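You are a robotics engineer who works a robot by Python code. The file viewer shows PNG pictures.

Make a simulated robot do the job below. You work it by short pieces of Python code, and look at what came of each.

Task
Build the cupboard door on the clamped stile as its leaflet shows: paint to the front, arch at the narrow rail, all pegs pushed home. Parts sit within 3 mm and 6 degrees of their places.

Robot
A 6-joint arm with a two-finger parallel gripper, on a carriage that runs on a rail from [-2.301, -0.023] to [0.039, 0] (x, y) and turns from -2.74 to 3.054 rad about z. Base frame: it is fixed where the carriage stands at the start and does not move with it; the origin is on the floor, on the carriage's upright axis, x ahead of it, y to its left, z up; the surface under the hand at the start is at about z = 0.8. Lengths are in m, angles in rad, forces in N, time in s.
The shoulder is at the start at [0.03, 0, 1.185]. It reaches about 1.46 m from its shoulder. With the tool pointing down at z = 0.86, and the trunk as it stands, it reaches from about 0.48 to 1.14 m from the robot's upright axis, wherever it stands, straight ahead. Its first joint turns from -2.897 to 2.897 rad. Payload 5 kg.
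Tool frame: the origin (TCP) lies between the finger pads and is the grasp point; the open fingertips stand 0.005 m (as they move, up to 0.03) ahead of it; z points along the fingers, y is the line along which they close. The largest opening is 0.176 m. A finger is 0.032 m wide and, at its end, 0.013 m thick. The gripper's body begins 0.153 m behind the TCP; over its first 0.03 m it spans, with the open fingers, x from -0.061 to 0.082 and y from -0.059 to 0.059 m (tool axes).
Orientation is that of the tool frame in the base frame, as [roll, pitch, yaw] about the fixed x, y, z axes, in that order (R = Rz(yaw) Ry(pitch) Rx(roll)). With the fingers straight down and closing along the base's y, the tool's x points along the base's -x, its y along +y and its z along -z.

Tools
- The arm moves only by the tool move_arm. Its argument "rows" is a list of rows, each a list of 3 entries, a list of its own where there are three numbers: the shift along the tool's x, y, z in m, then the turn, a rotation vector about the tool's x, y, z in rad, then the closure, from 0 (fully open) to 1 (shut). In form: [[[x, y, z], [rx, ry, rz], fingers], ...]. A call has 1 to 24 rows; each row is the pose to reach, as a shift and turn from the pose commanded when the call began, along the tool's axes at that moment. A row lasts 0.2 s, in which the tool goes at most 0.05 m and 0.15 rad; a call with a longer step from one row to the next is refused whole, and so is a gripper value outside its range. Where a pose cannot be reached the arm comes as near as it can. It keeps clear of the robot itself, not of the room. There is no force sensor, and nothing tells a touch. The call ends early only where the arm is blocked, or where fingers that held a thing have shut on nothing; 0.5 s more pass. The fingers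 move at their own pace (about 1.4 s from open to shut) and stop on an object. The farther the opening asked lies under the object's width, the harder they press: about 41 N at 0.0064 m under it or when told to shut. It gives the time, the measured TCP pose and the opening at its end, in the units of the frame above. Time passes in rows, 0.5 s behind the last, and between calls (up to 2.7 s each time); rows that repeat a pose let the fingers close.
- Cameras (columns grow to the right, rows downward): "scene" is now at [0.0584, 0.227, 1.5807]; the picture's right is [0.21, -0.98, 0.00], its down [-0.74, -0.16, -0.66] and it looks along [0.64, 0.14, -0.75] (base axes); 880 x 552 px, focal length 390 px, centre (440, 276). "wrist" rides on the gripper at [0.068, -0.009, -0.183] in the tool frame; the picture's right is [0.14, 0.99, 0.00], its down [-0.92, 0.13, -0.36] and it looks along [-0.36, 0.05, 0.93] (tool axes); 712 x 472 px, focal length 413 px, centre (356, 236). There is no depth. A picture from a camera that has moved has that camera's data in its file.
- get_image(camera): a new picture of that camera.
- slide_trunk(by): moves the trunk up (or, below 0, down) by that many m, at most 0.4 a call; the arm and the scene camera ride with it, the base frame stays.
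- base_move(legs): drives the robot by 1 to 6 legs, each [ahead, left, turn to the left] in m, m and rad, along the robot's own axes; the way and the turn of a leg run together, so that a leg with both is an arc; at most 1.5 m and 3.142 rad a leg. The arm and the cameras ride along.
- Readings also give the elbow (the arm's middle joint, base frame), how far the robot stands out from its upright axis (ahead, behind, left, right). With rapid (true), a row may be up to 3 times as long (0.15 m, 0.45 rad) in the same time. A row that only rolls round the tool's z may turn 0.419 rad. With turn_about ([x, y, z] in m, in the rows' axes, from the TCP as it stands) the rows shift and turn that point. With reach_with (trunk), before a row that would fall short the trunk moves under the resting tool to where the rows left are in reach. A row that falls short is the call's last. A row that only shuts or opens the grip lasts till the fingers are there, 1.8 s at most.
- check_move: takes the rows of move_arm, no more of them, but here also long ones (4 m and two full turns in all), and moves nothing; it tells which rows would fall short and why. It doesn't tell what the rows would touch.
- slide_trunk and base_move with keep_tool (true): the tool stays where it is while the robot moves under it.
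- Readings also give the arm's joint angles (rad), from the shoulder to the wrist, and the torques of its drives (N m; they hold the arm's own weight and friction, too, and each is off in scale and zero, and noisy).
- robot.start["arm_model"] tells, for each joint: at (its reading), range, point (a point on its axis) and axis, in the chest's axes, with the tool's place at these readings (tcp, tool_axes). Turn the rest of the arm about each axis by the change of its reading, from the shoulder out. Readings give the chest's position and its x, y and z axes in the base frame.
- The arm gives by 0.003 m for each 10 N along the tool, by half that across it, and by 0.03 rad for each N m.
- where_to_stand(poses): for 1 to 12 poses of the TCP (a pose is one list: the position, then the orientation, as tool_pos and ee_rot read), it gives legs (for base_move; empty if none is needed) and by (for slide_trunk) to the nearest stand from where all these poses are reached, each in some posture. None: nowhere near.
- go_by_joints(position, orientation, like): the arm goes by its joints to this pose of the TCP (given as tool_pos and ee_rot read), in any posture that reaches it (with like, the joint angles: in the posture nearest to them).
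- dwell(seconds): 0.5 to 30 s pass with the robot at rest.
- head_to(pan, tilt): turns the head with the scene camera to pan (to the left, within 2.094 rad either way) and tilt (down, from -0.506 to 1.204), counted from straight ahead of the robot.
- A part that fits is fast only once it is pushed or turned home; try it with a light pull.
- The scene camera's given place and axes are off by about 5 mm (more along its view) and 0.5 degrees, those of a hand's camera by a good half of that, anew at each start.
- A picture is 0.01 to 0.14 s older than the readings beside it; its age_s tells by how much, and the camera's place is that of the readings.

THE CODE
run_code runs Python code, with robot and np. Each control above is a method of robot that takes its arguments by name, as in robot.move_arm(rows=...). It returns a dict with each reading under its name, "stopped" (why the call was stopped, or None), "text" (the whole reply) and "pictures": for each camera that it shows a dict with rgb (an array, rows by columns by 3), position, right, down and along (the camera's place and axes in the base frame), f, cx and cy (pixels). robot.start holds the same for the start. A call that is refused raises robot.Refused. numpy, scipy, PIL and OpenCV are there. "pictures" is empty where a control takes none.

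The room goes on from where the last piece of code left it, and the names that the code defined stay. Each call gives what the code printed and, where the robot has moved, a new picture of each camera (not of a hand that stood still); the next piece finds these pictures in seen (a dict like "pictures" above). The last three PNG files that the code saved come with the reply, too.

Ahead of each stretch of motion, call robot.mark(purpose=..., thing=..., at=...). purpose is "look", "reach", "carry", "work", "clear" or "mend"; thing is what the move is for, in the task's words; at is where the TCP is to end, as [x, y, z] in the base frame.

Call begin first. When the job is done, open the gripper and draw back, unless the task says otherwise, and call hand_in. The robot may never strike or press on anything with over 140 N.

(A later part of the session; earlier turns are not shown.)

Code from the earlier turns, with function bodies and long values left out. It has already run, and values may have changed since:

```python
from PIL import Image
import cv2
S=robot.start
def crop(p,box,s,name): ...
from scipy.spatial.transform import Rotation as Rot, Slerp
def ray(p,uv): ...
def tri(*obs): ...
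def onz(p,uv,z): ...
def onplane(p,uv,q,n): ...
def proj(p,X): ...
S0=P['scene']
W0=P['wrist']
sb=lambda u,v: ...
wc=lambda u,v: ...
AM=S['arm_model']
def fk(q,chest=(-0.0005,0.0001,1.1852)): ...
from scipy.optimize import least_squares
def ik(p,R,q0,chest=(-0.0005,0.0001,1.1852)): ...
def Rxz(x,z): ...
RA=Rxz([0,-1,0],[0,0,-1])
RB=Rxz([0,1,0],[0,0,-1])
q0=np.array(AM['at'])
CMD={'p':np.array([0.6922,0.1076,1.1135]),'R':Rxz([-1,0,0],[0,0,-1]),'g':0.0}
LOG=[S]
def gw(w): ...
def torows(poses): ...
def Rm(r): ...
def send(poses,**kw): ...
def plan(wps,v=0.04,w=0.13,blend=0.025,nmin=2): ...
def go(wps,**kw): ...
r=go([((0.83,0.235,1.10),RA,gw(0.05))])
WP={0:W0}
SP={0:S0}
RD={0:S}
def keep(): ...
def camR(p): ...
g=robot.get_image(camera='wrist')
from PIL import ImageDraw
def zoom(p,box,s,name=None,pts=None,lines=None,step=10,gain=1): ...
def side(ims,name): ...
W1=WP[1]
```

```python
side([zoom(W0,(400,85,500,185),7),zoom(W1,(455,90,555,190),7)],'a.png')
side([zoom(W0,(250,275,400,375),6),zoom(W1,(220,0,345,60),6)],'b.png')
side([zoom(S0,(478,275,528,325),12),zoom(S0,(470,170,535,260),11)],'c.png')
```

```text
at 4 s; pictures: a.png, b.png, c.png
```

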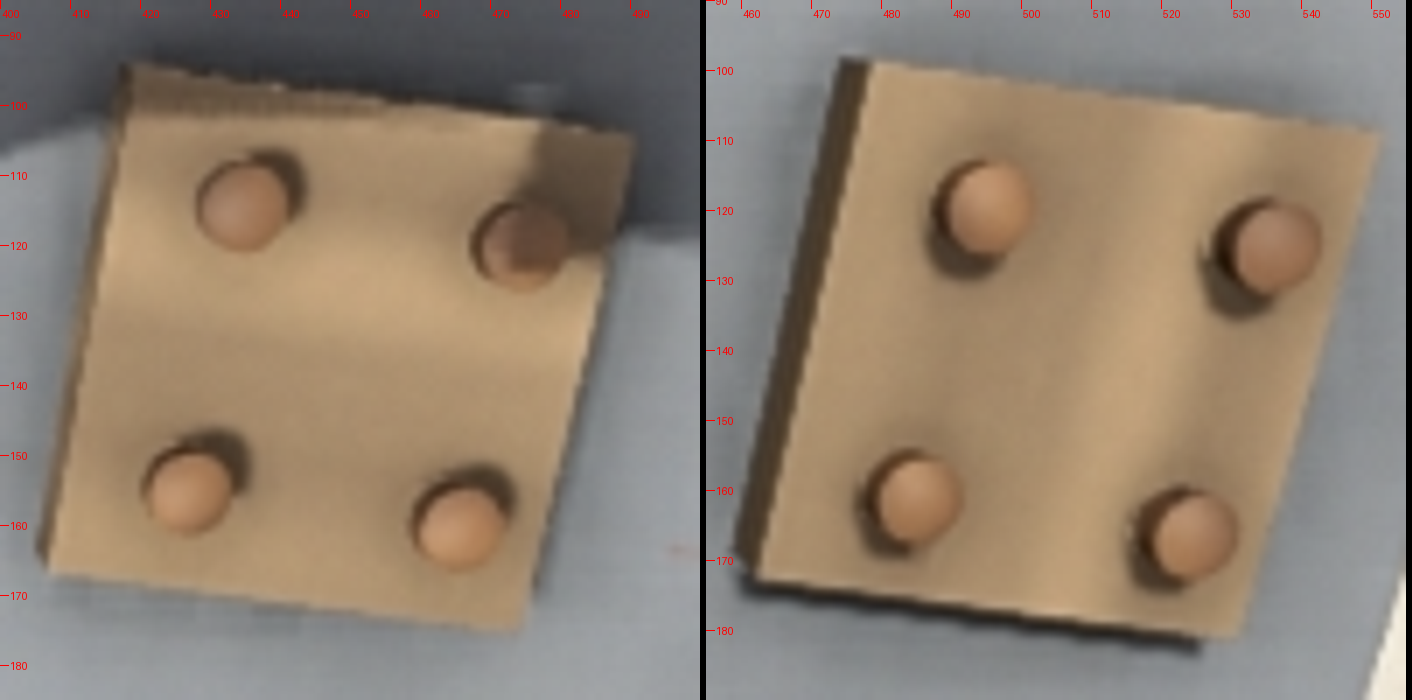

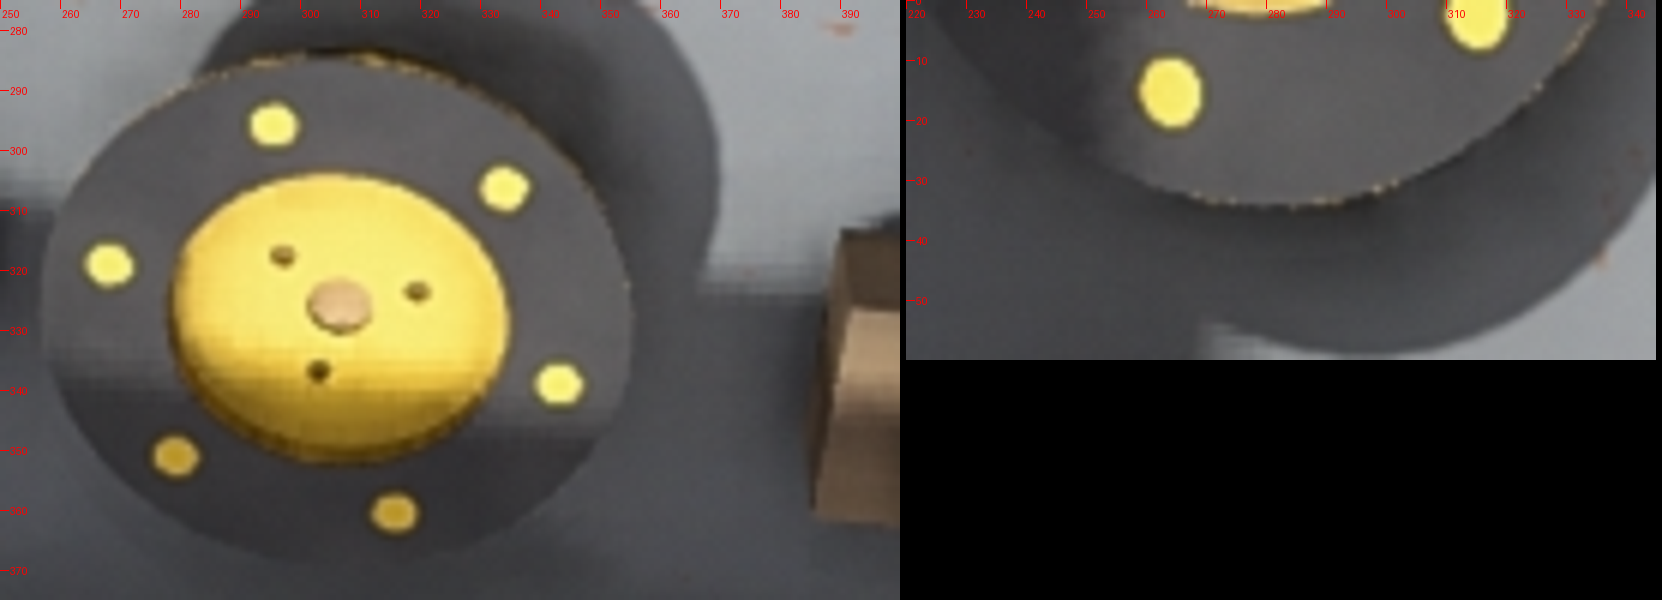

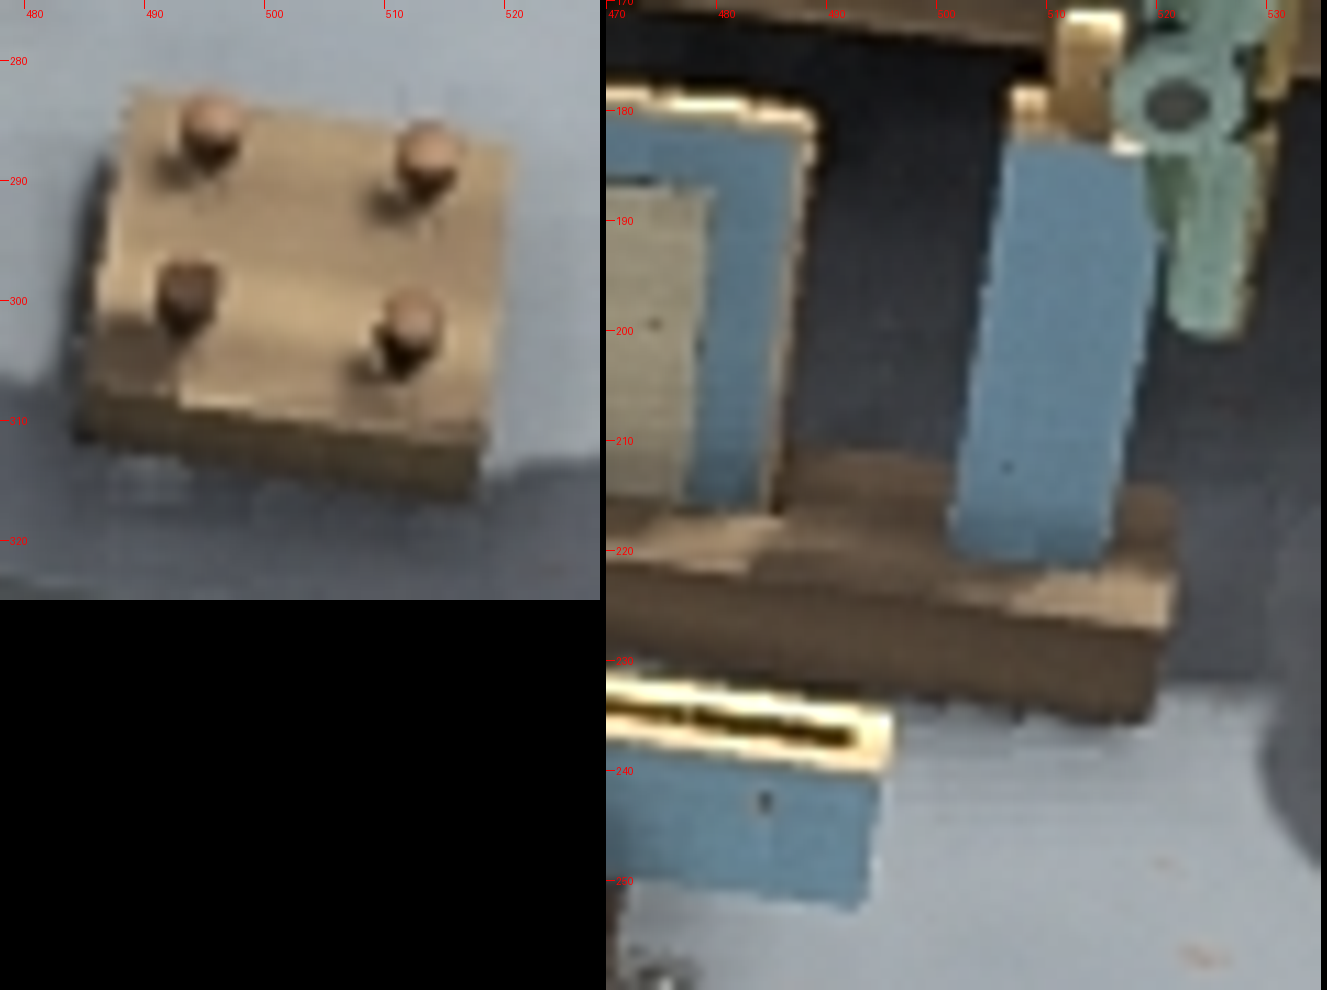

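```python
PAR={};PRI={}
def par(n,v,s): PAR[n]=np.atleast_1d(np.array(v,float));PRI[n]=(PAR[n].copy(),np.broadcast_to(np.array(s,float),PAR[n].shape).copy())
rv=lambda v:cv2.Rodrigues(np.array(v,float))[0]
HE_t=np.array([0.068,-0.009,-0.183]);U,_,Vt=np.linalg.svd(Rxz([-1,0,0],[0,0,-1]).T@rv([0,0,-.001])@camR(W0));HE_R=U@Vt
par('he',np.zeros(6),[.003]*3+[.006]*3);par('sc',np.zeros(6),[.007]*3+[.01]*3);par('f',[0,0],[.004,.004])
TOOL={}
def addview(i):
    r=RD[i];a,b,_=fk(r['joint angles'],np.array(r['chest position']))
    Rc=rv([0,0,-.001])@camR(WP[i])@HE_R.T
    R=Rot.from_matrix([Rm(r),b,Rc,Rc]).mean().as_matrix()
    pc=rv([0,0,-.001])@(WP[i]['position']-[.0025,-.0013,-.0013])-Rc@HE_t
    print(i,'read',np.array(r['tool_pos']),'fk',a,'cam',pc,'rots',[Rot.from_matrix(x@R.T).as_rotvec() for x in (Rm(r),b,Rc)])
    TOOL[i]=((np.array(r['tool_pos'])+a+2*pc)/4,R);par('v%d'%i,np.zeros(6),[.0003]*3+[.0007]*3)
def tool(i,Q=None):
    Q=Q or PAR;p,R=TOOL[i];v=Q['v%d'%i];return p+v[:3],rv(v[3:])@R
def cam(k,Q=None):
    Q=Q or PAR;i=int(k[1:])
    if k[0]=='w':
        p,R=tool(i,Q);pos=p+R@(HE_t+Q['he'][:3]);C=R@rv(Q['he'][3:])@HE_R;b=WP[i];f=b['f']*(1+Q['f'][0])
    else:
        b=SP[i];C0=camR(b);pos=b['position']+C0@Q['sc'][:3];C=C0@rv(Q['sc'][3:]);f=b['f']*(1+Q['f'][1])
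    return dict(rgb=b['rgb'],position=pos,right=C[:,0],down=C[:,1],along=C[:,2],f=f,cx=b['cx'],cy=b['cy'])
PT={};OBS={}
def free(n,X): par('p_'+n,X,1.0);PT[n]=lambda Q,n=n:Q['p_'+n]
def obs(k,s=0.4,**d):
    for n,uv in d.items(): OBS[(k,n)]=(np.array(uv,float),s)
def solve(show=1.0):
    for n in {n for k,n in OBS}:
        if n not in PT:
            o=[(cam(k),v[0]) for (k,m),v in OBS.items() if m==n]
            if len(o)>1: free(n,tri(*o)[0])
    names=list(PAR);sz=np.cumsum([0]+[len(PAR[n]) for n in names])
    un=lambda x:{n:x[sz[j]:sz[j+1]] for j,n in enumerate(names)}
    m0=np.concatenate([PRI[n][0] for n in names]);s0=np.concatenate([PRI[n][1] for n in names])
    O=[(k,n,v[0],v[1]) for (k,n),v in OBS.items() if n in PT]
    def f(x):
        Q=un(x);C={k:cam(k,Q) for k in {o[0] for o in O}};X={n:PT[n](Q) for n in {o[1] for o in O}}
        return np.concatenate([(proj(C[k],X[n])-uv)/s for k,n,uv,s in O]+[(x-m0)/s0])
    s=least_squares(f,np.concatenate([PAR[n] for n in names]),x_scale=.001,loss='soft_l1',f_scale=2,max_nfev=15)
    PAR.update(un(s.x));global SD;SD=un(np.sqrt(np.diag(np.linalg.inv(s.jac.T@s.jac))))
    e=s.fun[:2*len(O)].reshape(-1,2)*np.array([o[3] for o in O])[:,None]
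    print('rms px',np.sqrt((e**2).mean()).round(3),[(o[0],o[1],x.round(1).tolist()) for o,x in zip(O,e) if np.abs(x).max()>show])
def show(*ns):
    for n in ns: print(n,PAR[n],'+-',SD[n])
addview(0);addview(1)
# stile frame: origin top centre of the right end; x back, y left
par('st',[.794,.244,.904,0.02],[.05]*4);par('dim',[.3,.02,.045,.008,.008],[.02,.003,.005,.003,.003]) # L,T,H,mortise inset,mortise width
ST=lambda Q,v:Q['st'][:3]+rv([0,0,Q['st'][3]])@np.array(v)
for e,ey in (('R',0),('L',1)):
    for f_,fx in (('F',-.5),('B',.5)):
        for t,tz in (('T',0),('B',-1)):
            PT['s'+e+t+f_]=lambda Q,ey=ey,fx=fx,tz=tz:ST(Q,[fx*Q['dim'][1],ey*Q['dim'][0],tz*Q['dim'][2]])
        PT['m'+e+f_]=lambda Q,ey=ey,fx=fx:ST(Q,[fx*Q['dim'][4],ey*Q['dim'][0]+(1-2*ey)*Q['dim'][3],0])
par('hole',[.026,.018,.015],.01)
PT['hR']=lambda Q:ST(Q,[-Q['dim'][1]/2,Q['hole'][0],-Q['hole'][2]]);PT['hL']=lambda Q:ST(Q,[-Q['dim'][1]/2,Q['dim'][0]-Q['hole'][1],-Q['hole'][2]])
# rails: origin centre of the top shoulder
par('nr',[.937,.219,.977,0,0,0.02],[.05]*3+[.01,.01,.05]);par('wr',[.93,.56,.977,0,0,0.02],[.05]*3+[.01,.01,.03]);par('rd',[.04,.055,.13],.01)
BD=lambda b,v:b[:3]+rv(b[3:6])@np.array(v)
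for nm,j in (('n',0),('w',1)):
  for e,ey in (('R',-.5),('L',.5)):
    for f_,fx in (('F',-.5),('B',.5)):
        for t,tz in (('T',0),('B',-1)):
            PT[nm+t+f_+e]=lambda Q,ey=ey,fx=fx,tz=tz,nm=nm,j=j:BD(np.r_[Q[nm+'r'][:2],Q['nr'][2],Q[nm+'r'][3:]],[fx*Q['dim'][1],ey*Q['rd'][j],tz*Q['rd'][2]])
par('bk',[.672,.205,.822,0,.08,.08],[.05]*4+[.01]*2);par('pz',[.835],.02)
for e,ey in (('R',-.5),('L',.5)):
    for f_,fx in (('F',-.5),('B',.5)):
        PT['k'+f_+e]=lambda Q,ey=ey,fx=fx:Q['bk'][:3]+rv([0,0,Q['bk'][3]])@np.array([fx*Q['bk'][4],ey*Q['bk'][5],0])
        par('g'+f_+e,[.672+fx*.044,.205+ey*.044],.05);PT['g'+f_+e]=lambda Q,n='g'+f_+e:np.r_[Q[n],Q['pz']]
obs('w1',sRTB=(383.2,177.0),sRTF=(404.0,179.6),sRBB=(380.6,167.3),sRBF=(399.7,169.7),mRB=(388.4,186.0),mRF=(396.8,187.0),sLTB=(345.6,418.8),sLTF=(362.1,420.3),mLB=(351.2,414.1),mLF=(358.0,414.8),
 nTBR=(197.8,111.8),nTFR=(225.6,115.3),nTFL=(224.3,168.4),nTBL=(198.0,165.6),nBFR=(262.0,104.7),nBFL=(260.4,143.1),nhole=(209.8,146.0),rRTB=(225.9,80.0),rRTF=(280.9,87.2),rRBF=(285.9,87.0),
 kBR=(478.4,98.6),kFR=(551.6,108.9),kBL=(462.0,172.6),kFL=(531.3,181.1),gBR=(495.7,119.6),gFR=(536.7,125.1),gBL=(485.3,161.0),gFL=(524.9,166.4),y1=(264.2,15.3),y2=(315.2,2.3),nspot=(254.7,135.6))
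obs('w0',nTFR=(417.2,413.9),nTFL=(455.3,418.3),nTBR=(413.7,428.9),nTBL=(451.9,433.1),nBFR=(404.4,340.2),nBFL=(433.6,343.1),nhole=(439.0,432.2),nspot=(428.3,356.0),
 sRTF=(476.8,259.8),sRTB=(472.2,276.8),sRBF=(466.7,244.6),sRBB=(462.6,260.0),mRF=(482.7,266.0),mRB=(481.1,272.5),hR=(496.7,257.4),
 kFR=(419.0,93.9),kFL=(490.9,104.3),kBR=(407.0,166.4),kBL=(474.3,175.3),gFR=(434.7,114.6),gFL=(474.9,120.3),gBR=(426.9,155.4),gBL=(465.6,160.6),y1=(343.2,339.0),y2=(334.0,306.3),rRTF=(391.3,326.3),rRBF=(390.0,313.2),rRTB=(386.0,361.3))
obs('s0',0.5,kBL=(488.7,282.3),kBR=(520.8,287.3),kFL=(484.7,307.7),kFR=(518.5,312.3),gBL=(495.8,284.8),gBR=(513.8,287.2),gFL=(493.8,298.7),gFR=(512.4,301.2),nTFL=(506.5,182.5),nBFL=(501.1,220.5),nBFR=(515.5,221.9),nspot=(506.5,212.4),rRTF=(521.1,227.3),rRBF=(519.5,236.2),rRTB=(522.0,214.5),
 sRTF=(495.5,240.5),sRTB=(496.1,234.7),sRBF=(493.3,252.7),hR=(484.5,242.9),sLTF=(380.3,225.0),sLTB=(382.7,219.8),sLBF=(382.3,236.8),hL=(387.7,229.6),wTFL=(377.4,167.7),wTFR=(396.9,169.7),wTBR=(399.1,165.2))
solve();show('he','sc','f','st','dim','hole','nr','wr','rd','bk','pz','p_nhole','p_rRTB','p_rRTF','p_rRBF')
c1=cam('w1');c0=cam('w0');cs=cam('s0')
print('leaflet corner',tri((c1,(117.5,79.5)),(c0,(390,462))))
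side([zoom(W1,(90,40,160,140),8,gain=1.6),zoom(W0,(330,420,420,472),8,gain=1.6)],'a.png')
zoom(SP[1],(480,20,590,230),5,'b.png')
zoom(W1,(180,170,560,400),4,'c.png',step=20)
```

```text
0 read [0.6922 0.1074 1.1136] fk [0.6915 0.1076 1.1127] cam [0.6919 0.1078 1.1135] rots [array([-0.0011, -0.0013,  0.0004]), array([ 0.0001,  0.0019, -0.0001]), array([ 0.0005, -0.0003, -0.0001])]
1 read [0.8315 0.2338 1.0994] fk [0.8304 0.2345 1.0997] cam [0.8298 0.2332 1.099 ] rots [array([-0.0006, -0.0007, -0.0007]), array([ 0.0007, -0.0007,  0.0007]), array([-0.    ,  0.0007, -0.    ])]
rms px 0.17 []
he [ 0.0011 -0.0013 -0.0013  0.003   0.0043 -0.0022] +- [0.0012 0.0018 0.0029 0.0029 0.0016 0.0048]
sc [-0.0022  0.0001  0.0057  0.0017 -0.0042  0.0045] +- [0.0042 0.0047 0.0065 0.0044 0.0042 0.0042]
f [-0.001   0.0012] +- [0.0035 0.0039]
st [0.7933 0.2485 0.8983 0.0087] +- [0.001  0.0006 0.0052 0.0049]
dim [0.2997 0.0201 0.0436 0.0081 0.008 ] +- [0.0031 0.0003 0.0009 0.0003 0.0004]
hole [0.0261 0.0182 0.0139] +- [0.0006 0.0015 0.001 ]
nr [ 0.9428  0.2238  0.9679  0.0018 -0.004   0.0079] +- [0.0025 0.0013 0.0048 0.0028 0.0048 0.0073]
wr [ 0.9405  0.5685  0.977  -0.0011 -0.0006  0.0222] +- [0.0036 0.0037 0.05   0.0097 0.01   0.0255]
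rd [0.0399 0.0555 0.1291] +- [0.0005 0.0018 0.0018]
bk [0.669  0.2077 0.8223 0.0117 0.0801 0.0799] +- [0.0005 0.0005 0.0058 0.0055 0.0009 0.0009]
pz [0.8382] +- [0.0056]
p_nhole [0.9393 0.225  0.9821] +- [0.0025 0.0013 0.0048]
p_rRTB [0.971  0.1858 0.838 ] +- [0.003  0.0015 0.0063]
p_rRTF [0.9156 0.1845 0.8374] +- [0.0023 0.0013 0.0061]
p_rRBF [0.9158 0.1851 0.8047] +- [0.0024 0.0013 0.0065]
leaflet corner (array([1.0165, 0.1905, 0.9556]), [np.float64(0.0), np.float64(0.0)])
at 4 s; pictures: a.png, b.png, c.png
```

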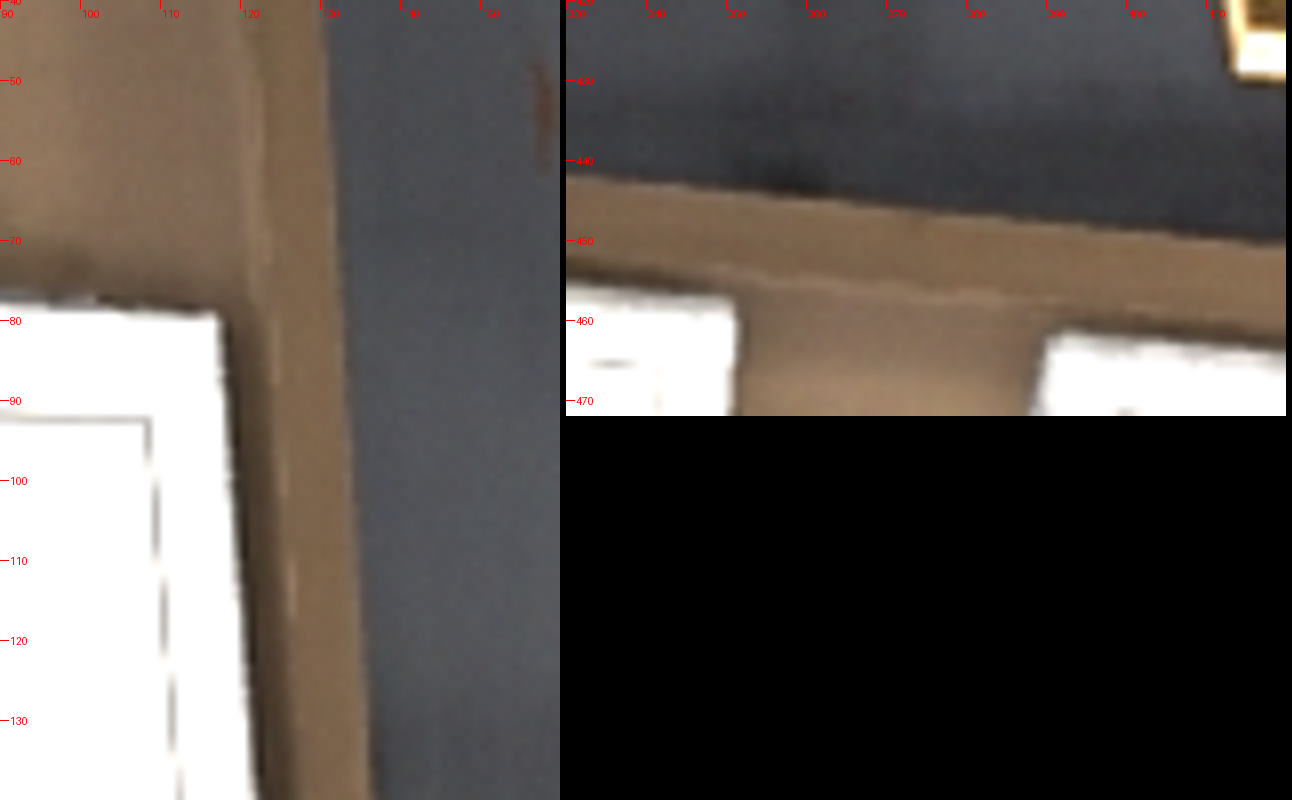

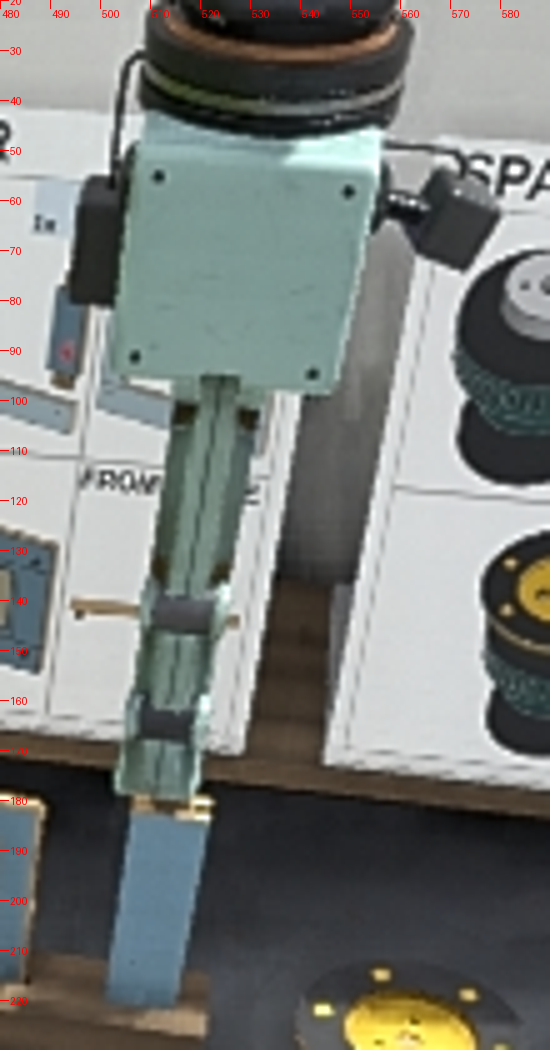

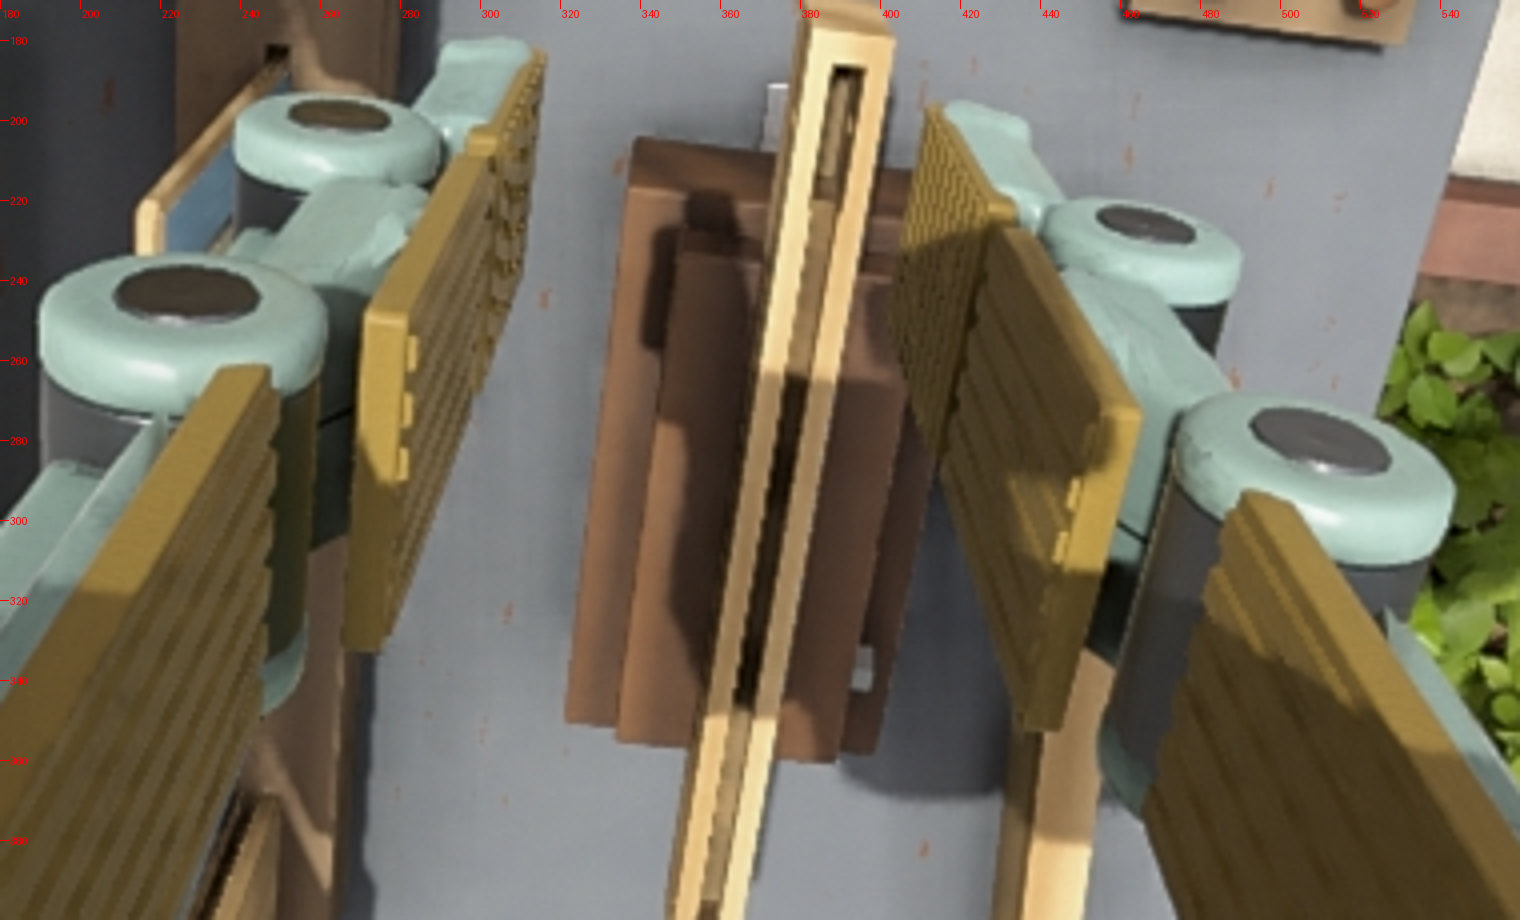

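```python
def toolcam(i):
    C=rv(PAR['he'][3:])@HE_R;b=WP[i]
    return dict(rgb=b['rgb'],position=HE_t+PAR['he'][:3],right=C[:,0],down=C[:,1],along=C[:,2],f=b['f']*(1+PAR['f'][0]),cx=b['cx'],cy=b['cy'])
for uv in [(316.8,183.0),(411.3,196.3)]: print(onplane(toolcam(1),uv,(.016,0,0),(1,0,0)),onz(toolcam(1),uv,.029))
Rz=lambda a:rv([0,0,a])
robot.mark(purpose='reach',thing='narrow rail',at=[0.943,0.225,0.966])
r=go([((0.93,0.225,1.075),Rz(.008)@RA,gw(0.046)),((0.943,0.225,1.04),None,None)],v=.03,blend=.015)
```

```text
[ 0.016  -0.0236  0.0249] [ 0.015  -0.0239  0.029 ]
[0.016  0.026  0.0241] [0.0148 0.0269 0.029 ]
# 2 t 5.3 stopped None pos [0.9438, 0.2255, 1.0374] err mm [ 0.8  0.5 -2.6] rot err [ 0.004   0.0036 -0.0042] w 0.0461 
 q [-0.239, 0.85, 0.0, 1.272, 0.005, 1.021, -1.339] tau [0.15, -77.23, -5.1, -19.36, -0.3, -0.37, -0.03] chest [-0.0007, 0.0001, 1.1852] []
at 5 s; pictures: scene, wrist
```

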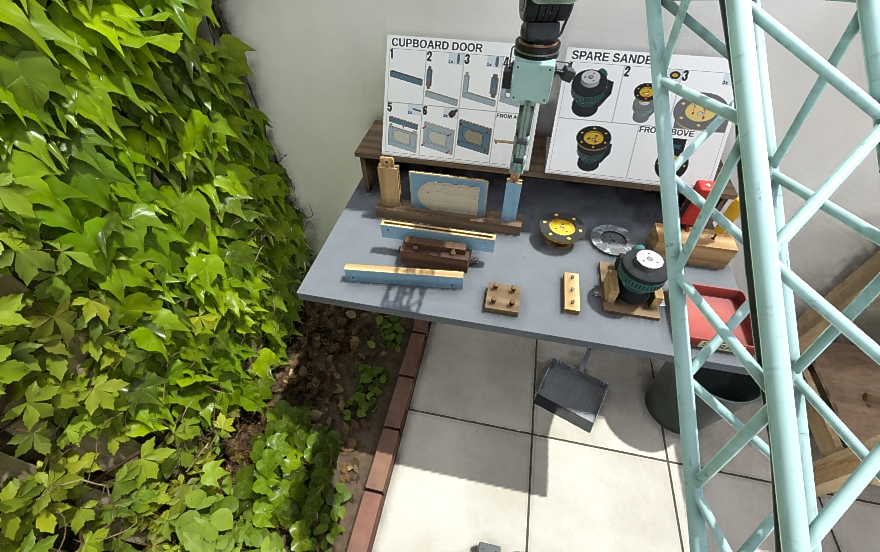

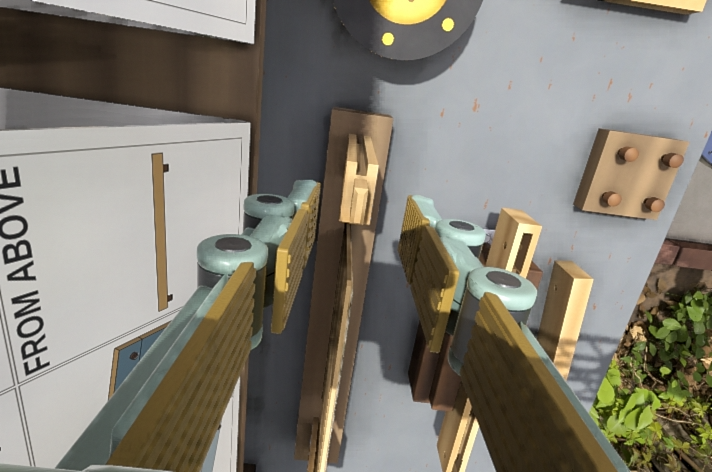

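```python
i=keep();addview(i)
def ov(k,box,s,pref='',**kw):
    c=cam(k);ns=[n for n in PT if n.startswith(pref)];uv={n:proj(c,PT[n](PAR)) for n in ns}
    uv={n:u for n,u in uv.items() if box[0]<u[0]<box[2] and box[1]<u[1]<box[3]}
    print(k,{n:u.round(1).tolist() for n,u in uv.items()})
    return zoom(c,box,s,pts=list(uv.values()),**kw)
side([ov('w2',(320,100,400,235),8),ov('w2',(485,200,555,280),8)],'a.png')
side([ov('w2',(570,120,695,230),6),ov('w2',(370,10,470,60),6)],'b.png')
side([ov('w2',(285,380,355,472),9),ov('s2',(495,160,535,230),12)],'c.png')
```

```text
2 read [0.9438 0.2255 1.0374] fk [0.9439 0.2243 1.0392] cam [0.9442 0.2244 1.0396] rots [array([-0.0008,  0.0012, -0.0012]), array([-0.001 , -0.0002, -0.0004]), array([ 0.0009, -0.0005,  0.0008])]
w2 {'nTFR': [379.9, 164.9], 'nBFR': [371.6, 136.6], 'nTBR': [347.8, 160.6], 'nBBR': [349.8, 133.5], 'nTFL': [370.4, 224.8], 'nBFL': [365.4, 179.1], 'nTBL': [340.0, 220.9], 'nBBL': [344.3, 176.2], 'rRTF': [394.4, 117.5], 'nspot': [368.6, 173.4], 'nhole': [365.0, 202.5], 'rRBF': [391.2, 114.9], 'rRTB': [333.2, 109.7]}
w2 {'sRTF': [543.0, 226.1], 'sRBF': [523.3, 210.2], 'mRF': [533.2, 234.1], 'sRTB': [519.6, 223.0], 'sRBB': [502.3, 207.5], 'mRB': [523.9, 232.9], 'hR': [527.7, 248.1]}
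w2 {'kFR': [690.5, 141.8], 'gFR': [676.9, 160.9], 'kBR': [610.1, 130.5], 'gBR': [631.9, 154.7], 'kFL': [657.6, 220.1], 'gFL': [658.0, 205.6], 'kBL': [582.4, 210.3], 'gBL': [614.8, 199.6]}
w2 {'y1': [388.8, 39.0], 'y2': [448.5, 24.7]}
w2 {'wBFR': [329.7, 418.0], 'wBBR': [313.1, 416.5], 'wBFL': [325.4, 451.8], 'wBBL': [309.4, 450.4]}
s2 {'nTFR': [521.9, 184.3], 'nBFR': [515.0, 222.0], 'nTBR': [522.5, 179.8], 'nBBR': [515.5, 217.5], 'nTFL': [506.5, 182.5], 'nBFL': [501.0, 220.2], 'nTBL': [507.3, 178.0], 'nBBL': [501.7, 215.7], 'rRTF': [521.3, 227.4], 'nspot': [506.5, 212.8], 'nhole': [514.7, 177.3], 'rRTB': [522.4, 214.6]}
at 5 s; pictures: a.png, b.png, c.png
```

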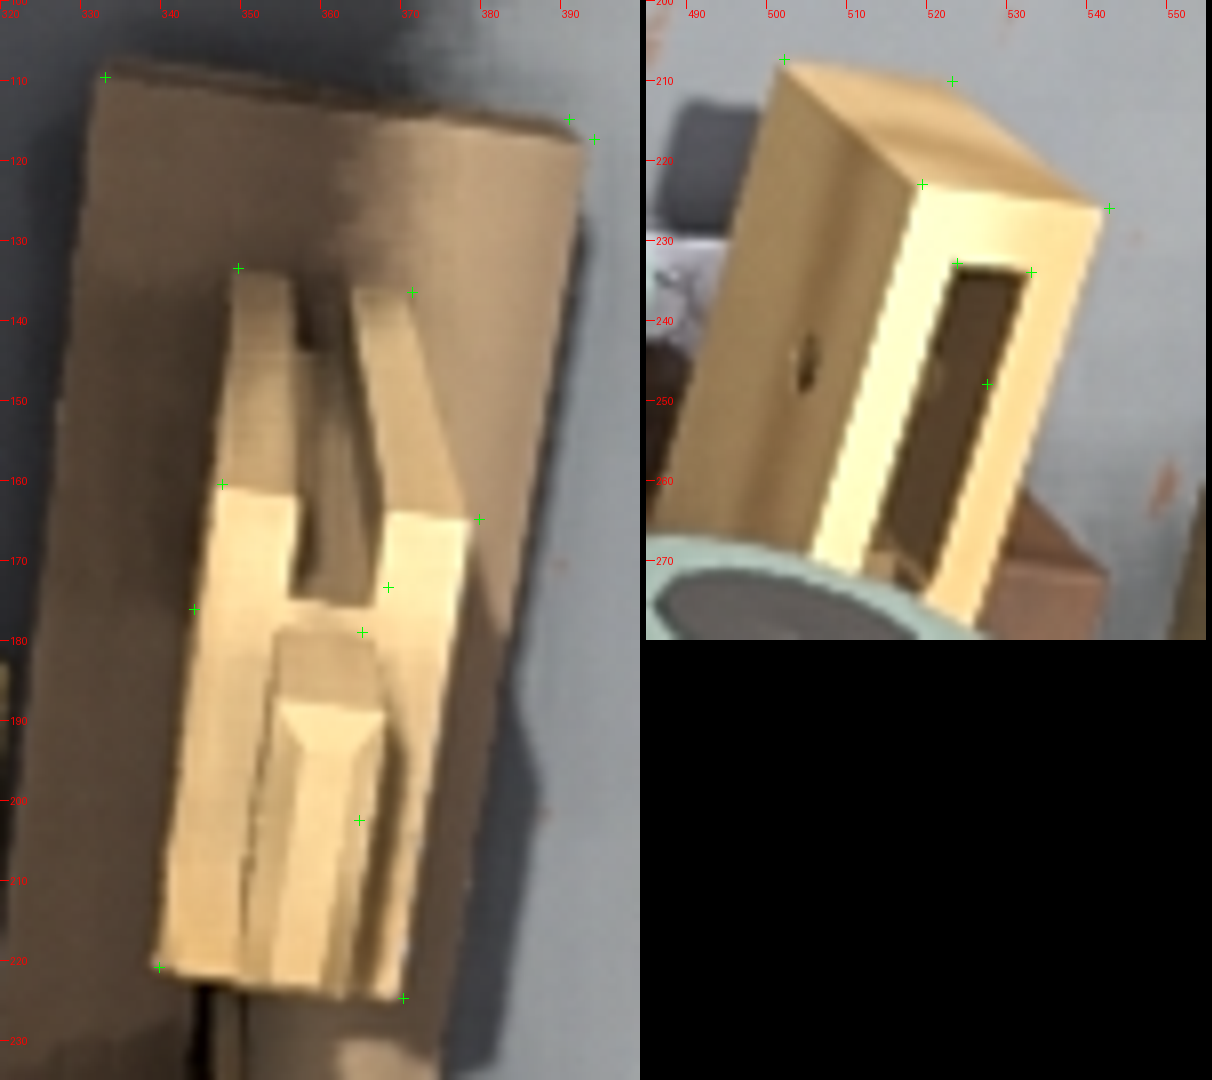

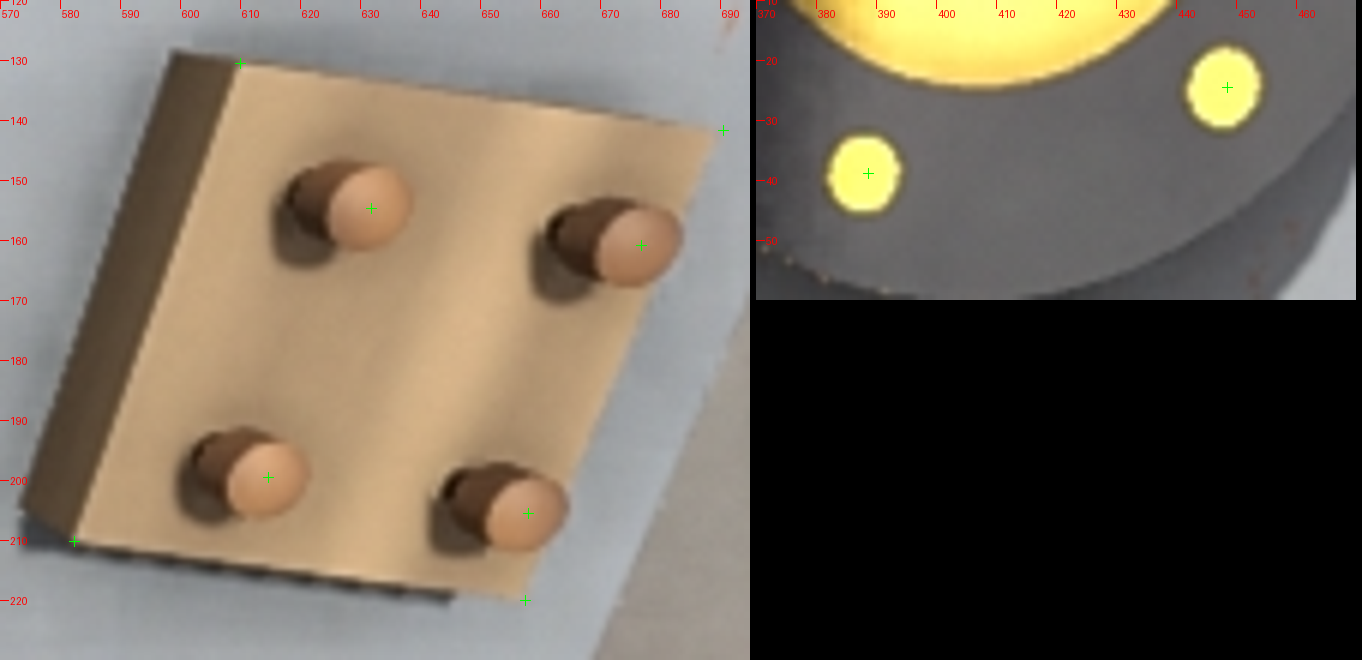

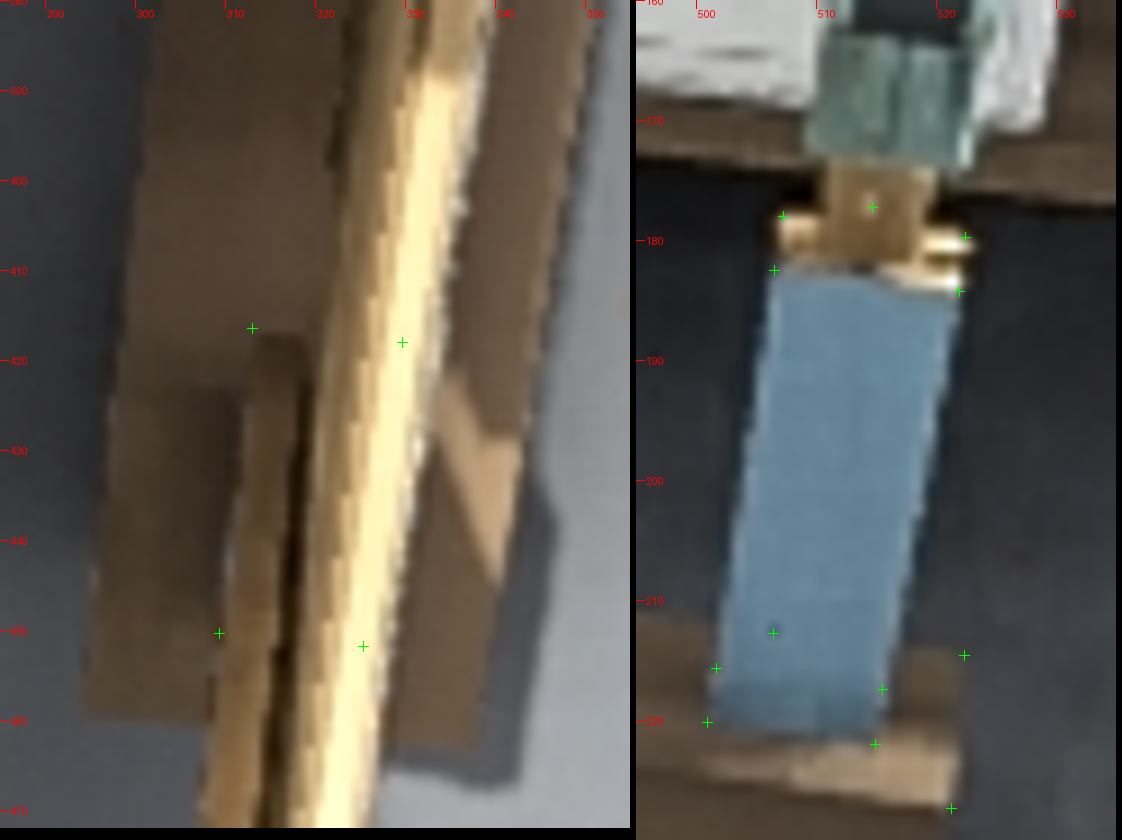

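```python
obs('w2',nTBR=(346.8,160.8),nTFR=(379.0,165.0),nTFL=(369.7,225.1),nTBL=(339.3,221.2),nBBR=(349.4,133.4),nBFR=(370.8,136.3),rRTB=(332.1,109.8),rRTF=(393.2,117.5),rRBF=(390.2,115.0),
 sRTF=(542.3,226.1),sRBF=(522.5,210.4),mRF=(532.7,234.0),sRTB=(518.7,223.0),sRBB=(501.6,207.7),mRB=(523.3,232.8),kFR=(689.5,141.8),gFR=(676.6,160.7),kBR=(609.6,130.4),gBR=(631.7,154.6),kFL=(657.0,220.2),gFL=(657.7,205.4),kBL=(582.0,210.2),gBL=(614.7,199.6),y1=(388.0,39.0),y2=(447.9,24.6),
 ncBR=(354.6,187.5),ncFR=(368.3,188.9),ntFR=(364.1,193.9),rLTF=(337.6,462.8),wBBR=(313.4,416.9))
obs('w1',ncFR=(206.0,132.0),ncBR=(193.9,130.1),ntFR=(201.1,135.3));obs('s0',.5,rLTF=(375.2,208.2))
solve();show('he','sc','f','st','dim','hole','nr','wr','rd','bk','pz','p_nhole','p_rRTF','p_rLTF','p_rRBF','p_ncBR','p_ncFR','p_ntFR')
print('ncFL',onz(cam('w1'),(206.0,163.1),PAR['p_ncFR'][2]))
n=PAR['nr'];gp=np.array([n[0]-.0005,n[1]+.0012,n[2]-.002]);print(gp)
assert np.linalg.norm(gp-[.943,.225,.966])<.006
Rg=Rz(.010)@RA
ps=plan([(gp,Rg,gw(.034))],v=.022);r=send(ps+[(gp,Rg,1.0)])
```

```text
rms px 0.159 []
he [ 0.001  -0.0012 -0.0006  0.0039  0.0044 -0.0033] +- [0.001  0.0011 0.0028 0.0019 0.0013 0.0031]
sc [-0.002   0.      0.0041  0.0003 -0.0048  0.003 ] +- [0.0037 0.0042 0.0047 0.004  0.0036 0.0029]
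f [-0.0015  0.0014] +- [0.0031 0.0037]
st [0.7936 0.2488 0.8966 0.0102] +- [0.0004 0.0004 0.0032 0.0032]
dim [0.3004 0.0202 0.0437 0.008  0.0081] +- [0.0012 0.0002 0.0005 0.0002 0.0003]
hole [0.0262 0.0182 0.0139] +- [0.0006 0.0015 0.0009]
nr [ 0.9433  0.2242  0.9665  0.0006 -0.005   0.0103] +- [0.0008 0.0008 0.0032 0.0021 0.0027 0.005 ]
wr [0.94   0.5698 0.977  0.0015 0.0003 0.0262] +- [0.0017 0.0017 0.05   0.0082 0.0083 0.0247]
rd [0.0401 0.0553 0.1296] +- [0.0002 0.0017 0.0008]
bk [0.669  0.2076 0.8203 0.0127 0.0801 0.0801] +- [0.0005 0.0004 0.0033 0.0038 0.0004 0.0004]
pz [0.8367] +- [0.0033]
p_nhole [0.9399 0.2254 0.9807] +- [0.001  0.0008 0.0033]
p_rRTF [0.9166 0.1848 0.835 ] +- [0.0008 0.0007 0.0035]
p_rLTF [0.9119 0.6155 0.8354] +- [0.0014 0.0022 0.0037]
p_rRBF [0.9167 0.1854 0.8022] +- [0.0008 0.0008 0.0035]
p_ncBR [0.9473 0.2139 0.9918] +- [0.0009 0.0008 0.0032]
p_ncFR [0.9393 0.214  0.9907] +- [0.0009 0.0008 0.0032]
p_ntFR [0.9415 0.2162 0.9943] +- [0.0009 0.0008 0.0032]
ncFL [0.9392 0.2359 0.9907]
[0.9428 0.2254 0.9645]
# 3 t 7.3 stopped None pos [0.9434, 0.2253, 0.9643] err mm [ 0.6 -0.1 -0.2] rot err [ 0.004  -0.0036 -0.0012] w 0.0201 
 q [-0.241, 0.906, 0.0, 1.325, 0.003, 0.906, -1.342] tau [1.37, -78.76, -5.13, -18.32, -0.14, -0.28, -0.28] chest [-0.0005, 0.0001, 1.1852] []
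at 7 s; pictures: scene, wrist
```

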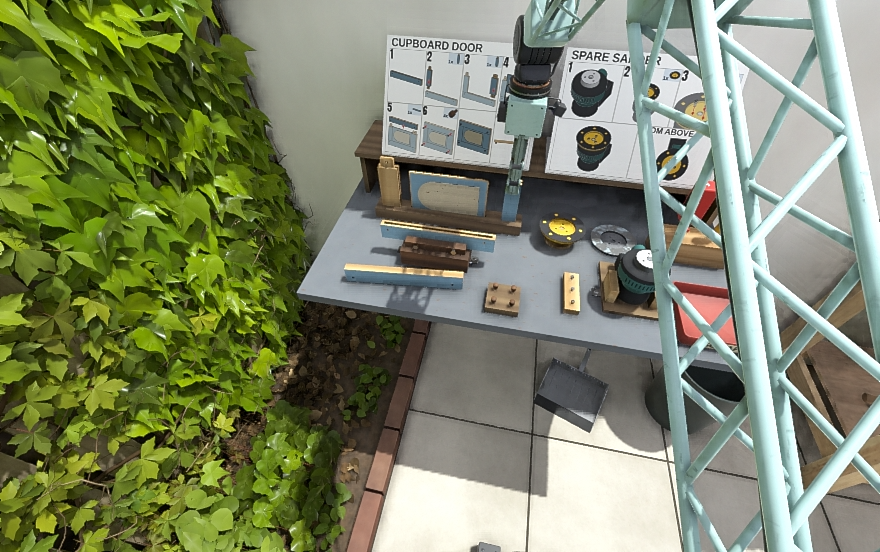

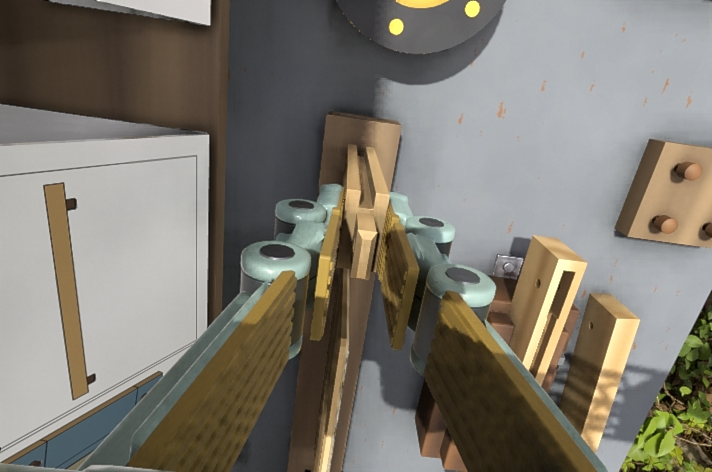

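```python
i=keep();addview(i)
side([ov('w3',(315,105,415,290),6),ov('w3',(510,228,600,385),7)],'a.png')
side([ov('w3',(610,130,712,250),6),ov('w3',(380,0,490,45),6)],'b.png')
zoom(WP[3],(570,285,650,345),10,'c.png')
```

```text
3 read [0.9434 0.2253 0.9643] fk [0.942  0.2251 0.9647] cam [0.9422 0.2256 0.9643] rots [array([-0.0004,  0.0015, -0.0015]), array([-0.001 ,  0.001 ,  0.0001]), array([ 0.0007, -0.0013,  0.0007])]
w3 {'nTFR': [384.5, 196.2], 'nBFR': [373.8, 149.2], 'nTBR': [340.5, 190.1], 'nBBR': [347.1, 145.4], 'nTFL': [371.1, 274.6], 'nBFL': [365.9, 200.3], 'nTBL': [330.1, 269.4], 'nBBL': [340.3, 196.8], 'rRTF': [401.5, 126.2], 'nspot': [369.5, 195.7], 'nhole': [363.5, 249.1], 'rRBF': [397.3, 122.4], 'rRTB': [326.3, 116.3], 'ncBR': [350.1, 231.3], 'ncFR': [369.4, 233.4], 'ntFR': [363.5, 240.9]}
w3 {'sRTF': [588.2, 264.6], 'sRBF': [558.6, 240.3], 'mRF': [575.4, 274.1], 'sRTB': [558.9, 260.7], 'sRBB': [533.1, 236.8], 'mRB': [563.8, 272.6], 'hR': [565.8, 288.9]}
w3 {'kBR': [665.1, 143.4], 'gBR': [693.4, 173.4], 'kBL': [626.8, 238.1], 'gBL': [669.4, 227.1]}
w3 {'y1': [396.3, 28.2], 'y2': [472.4, 10.3]}
at 7 s; pictures: a.png, b.png, c.png
```

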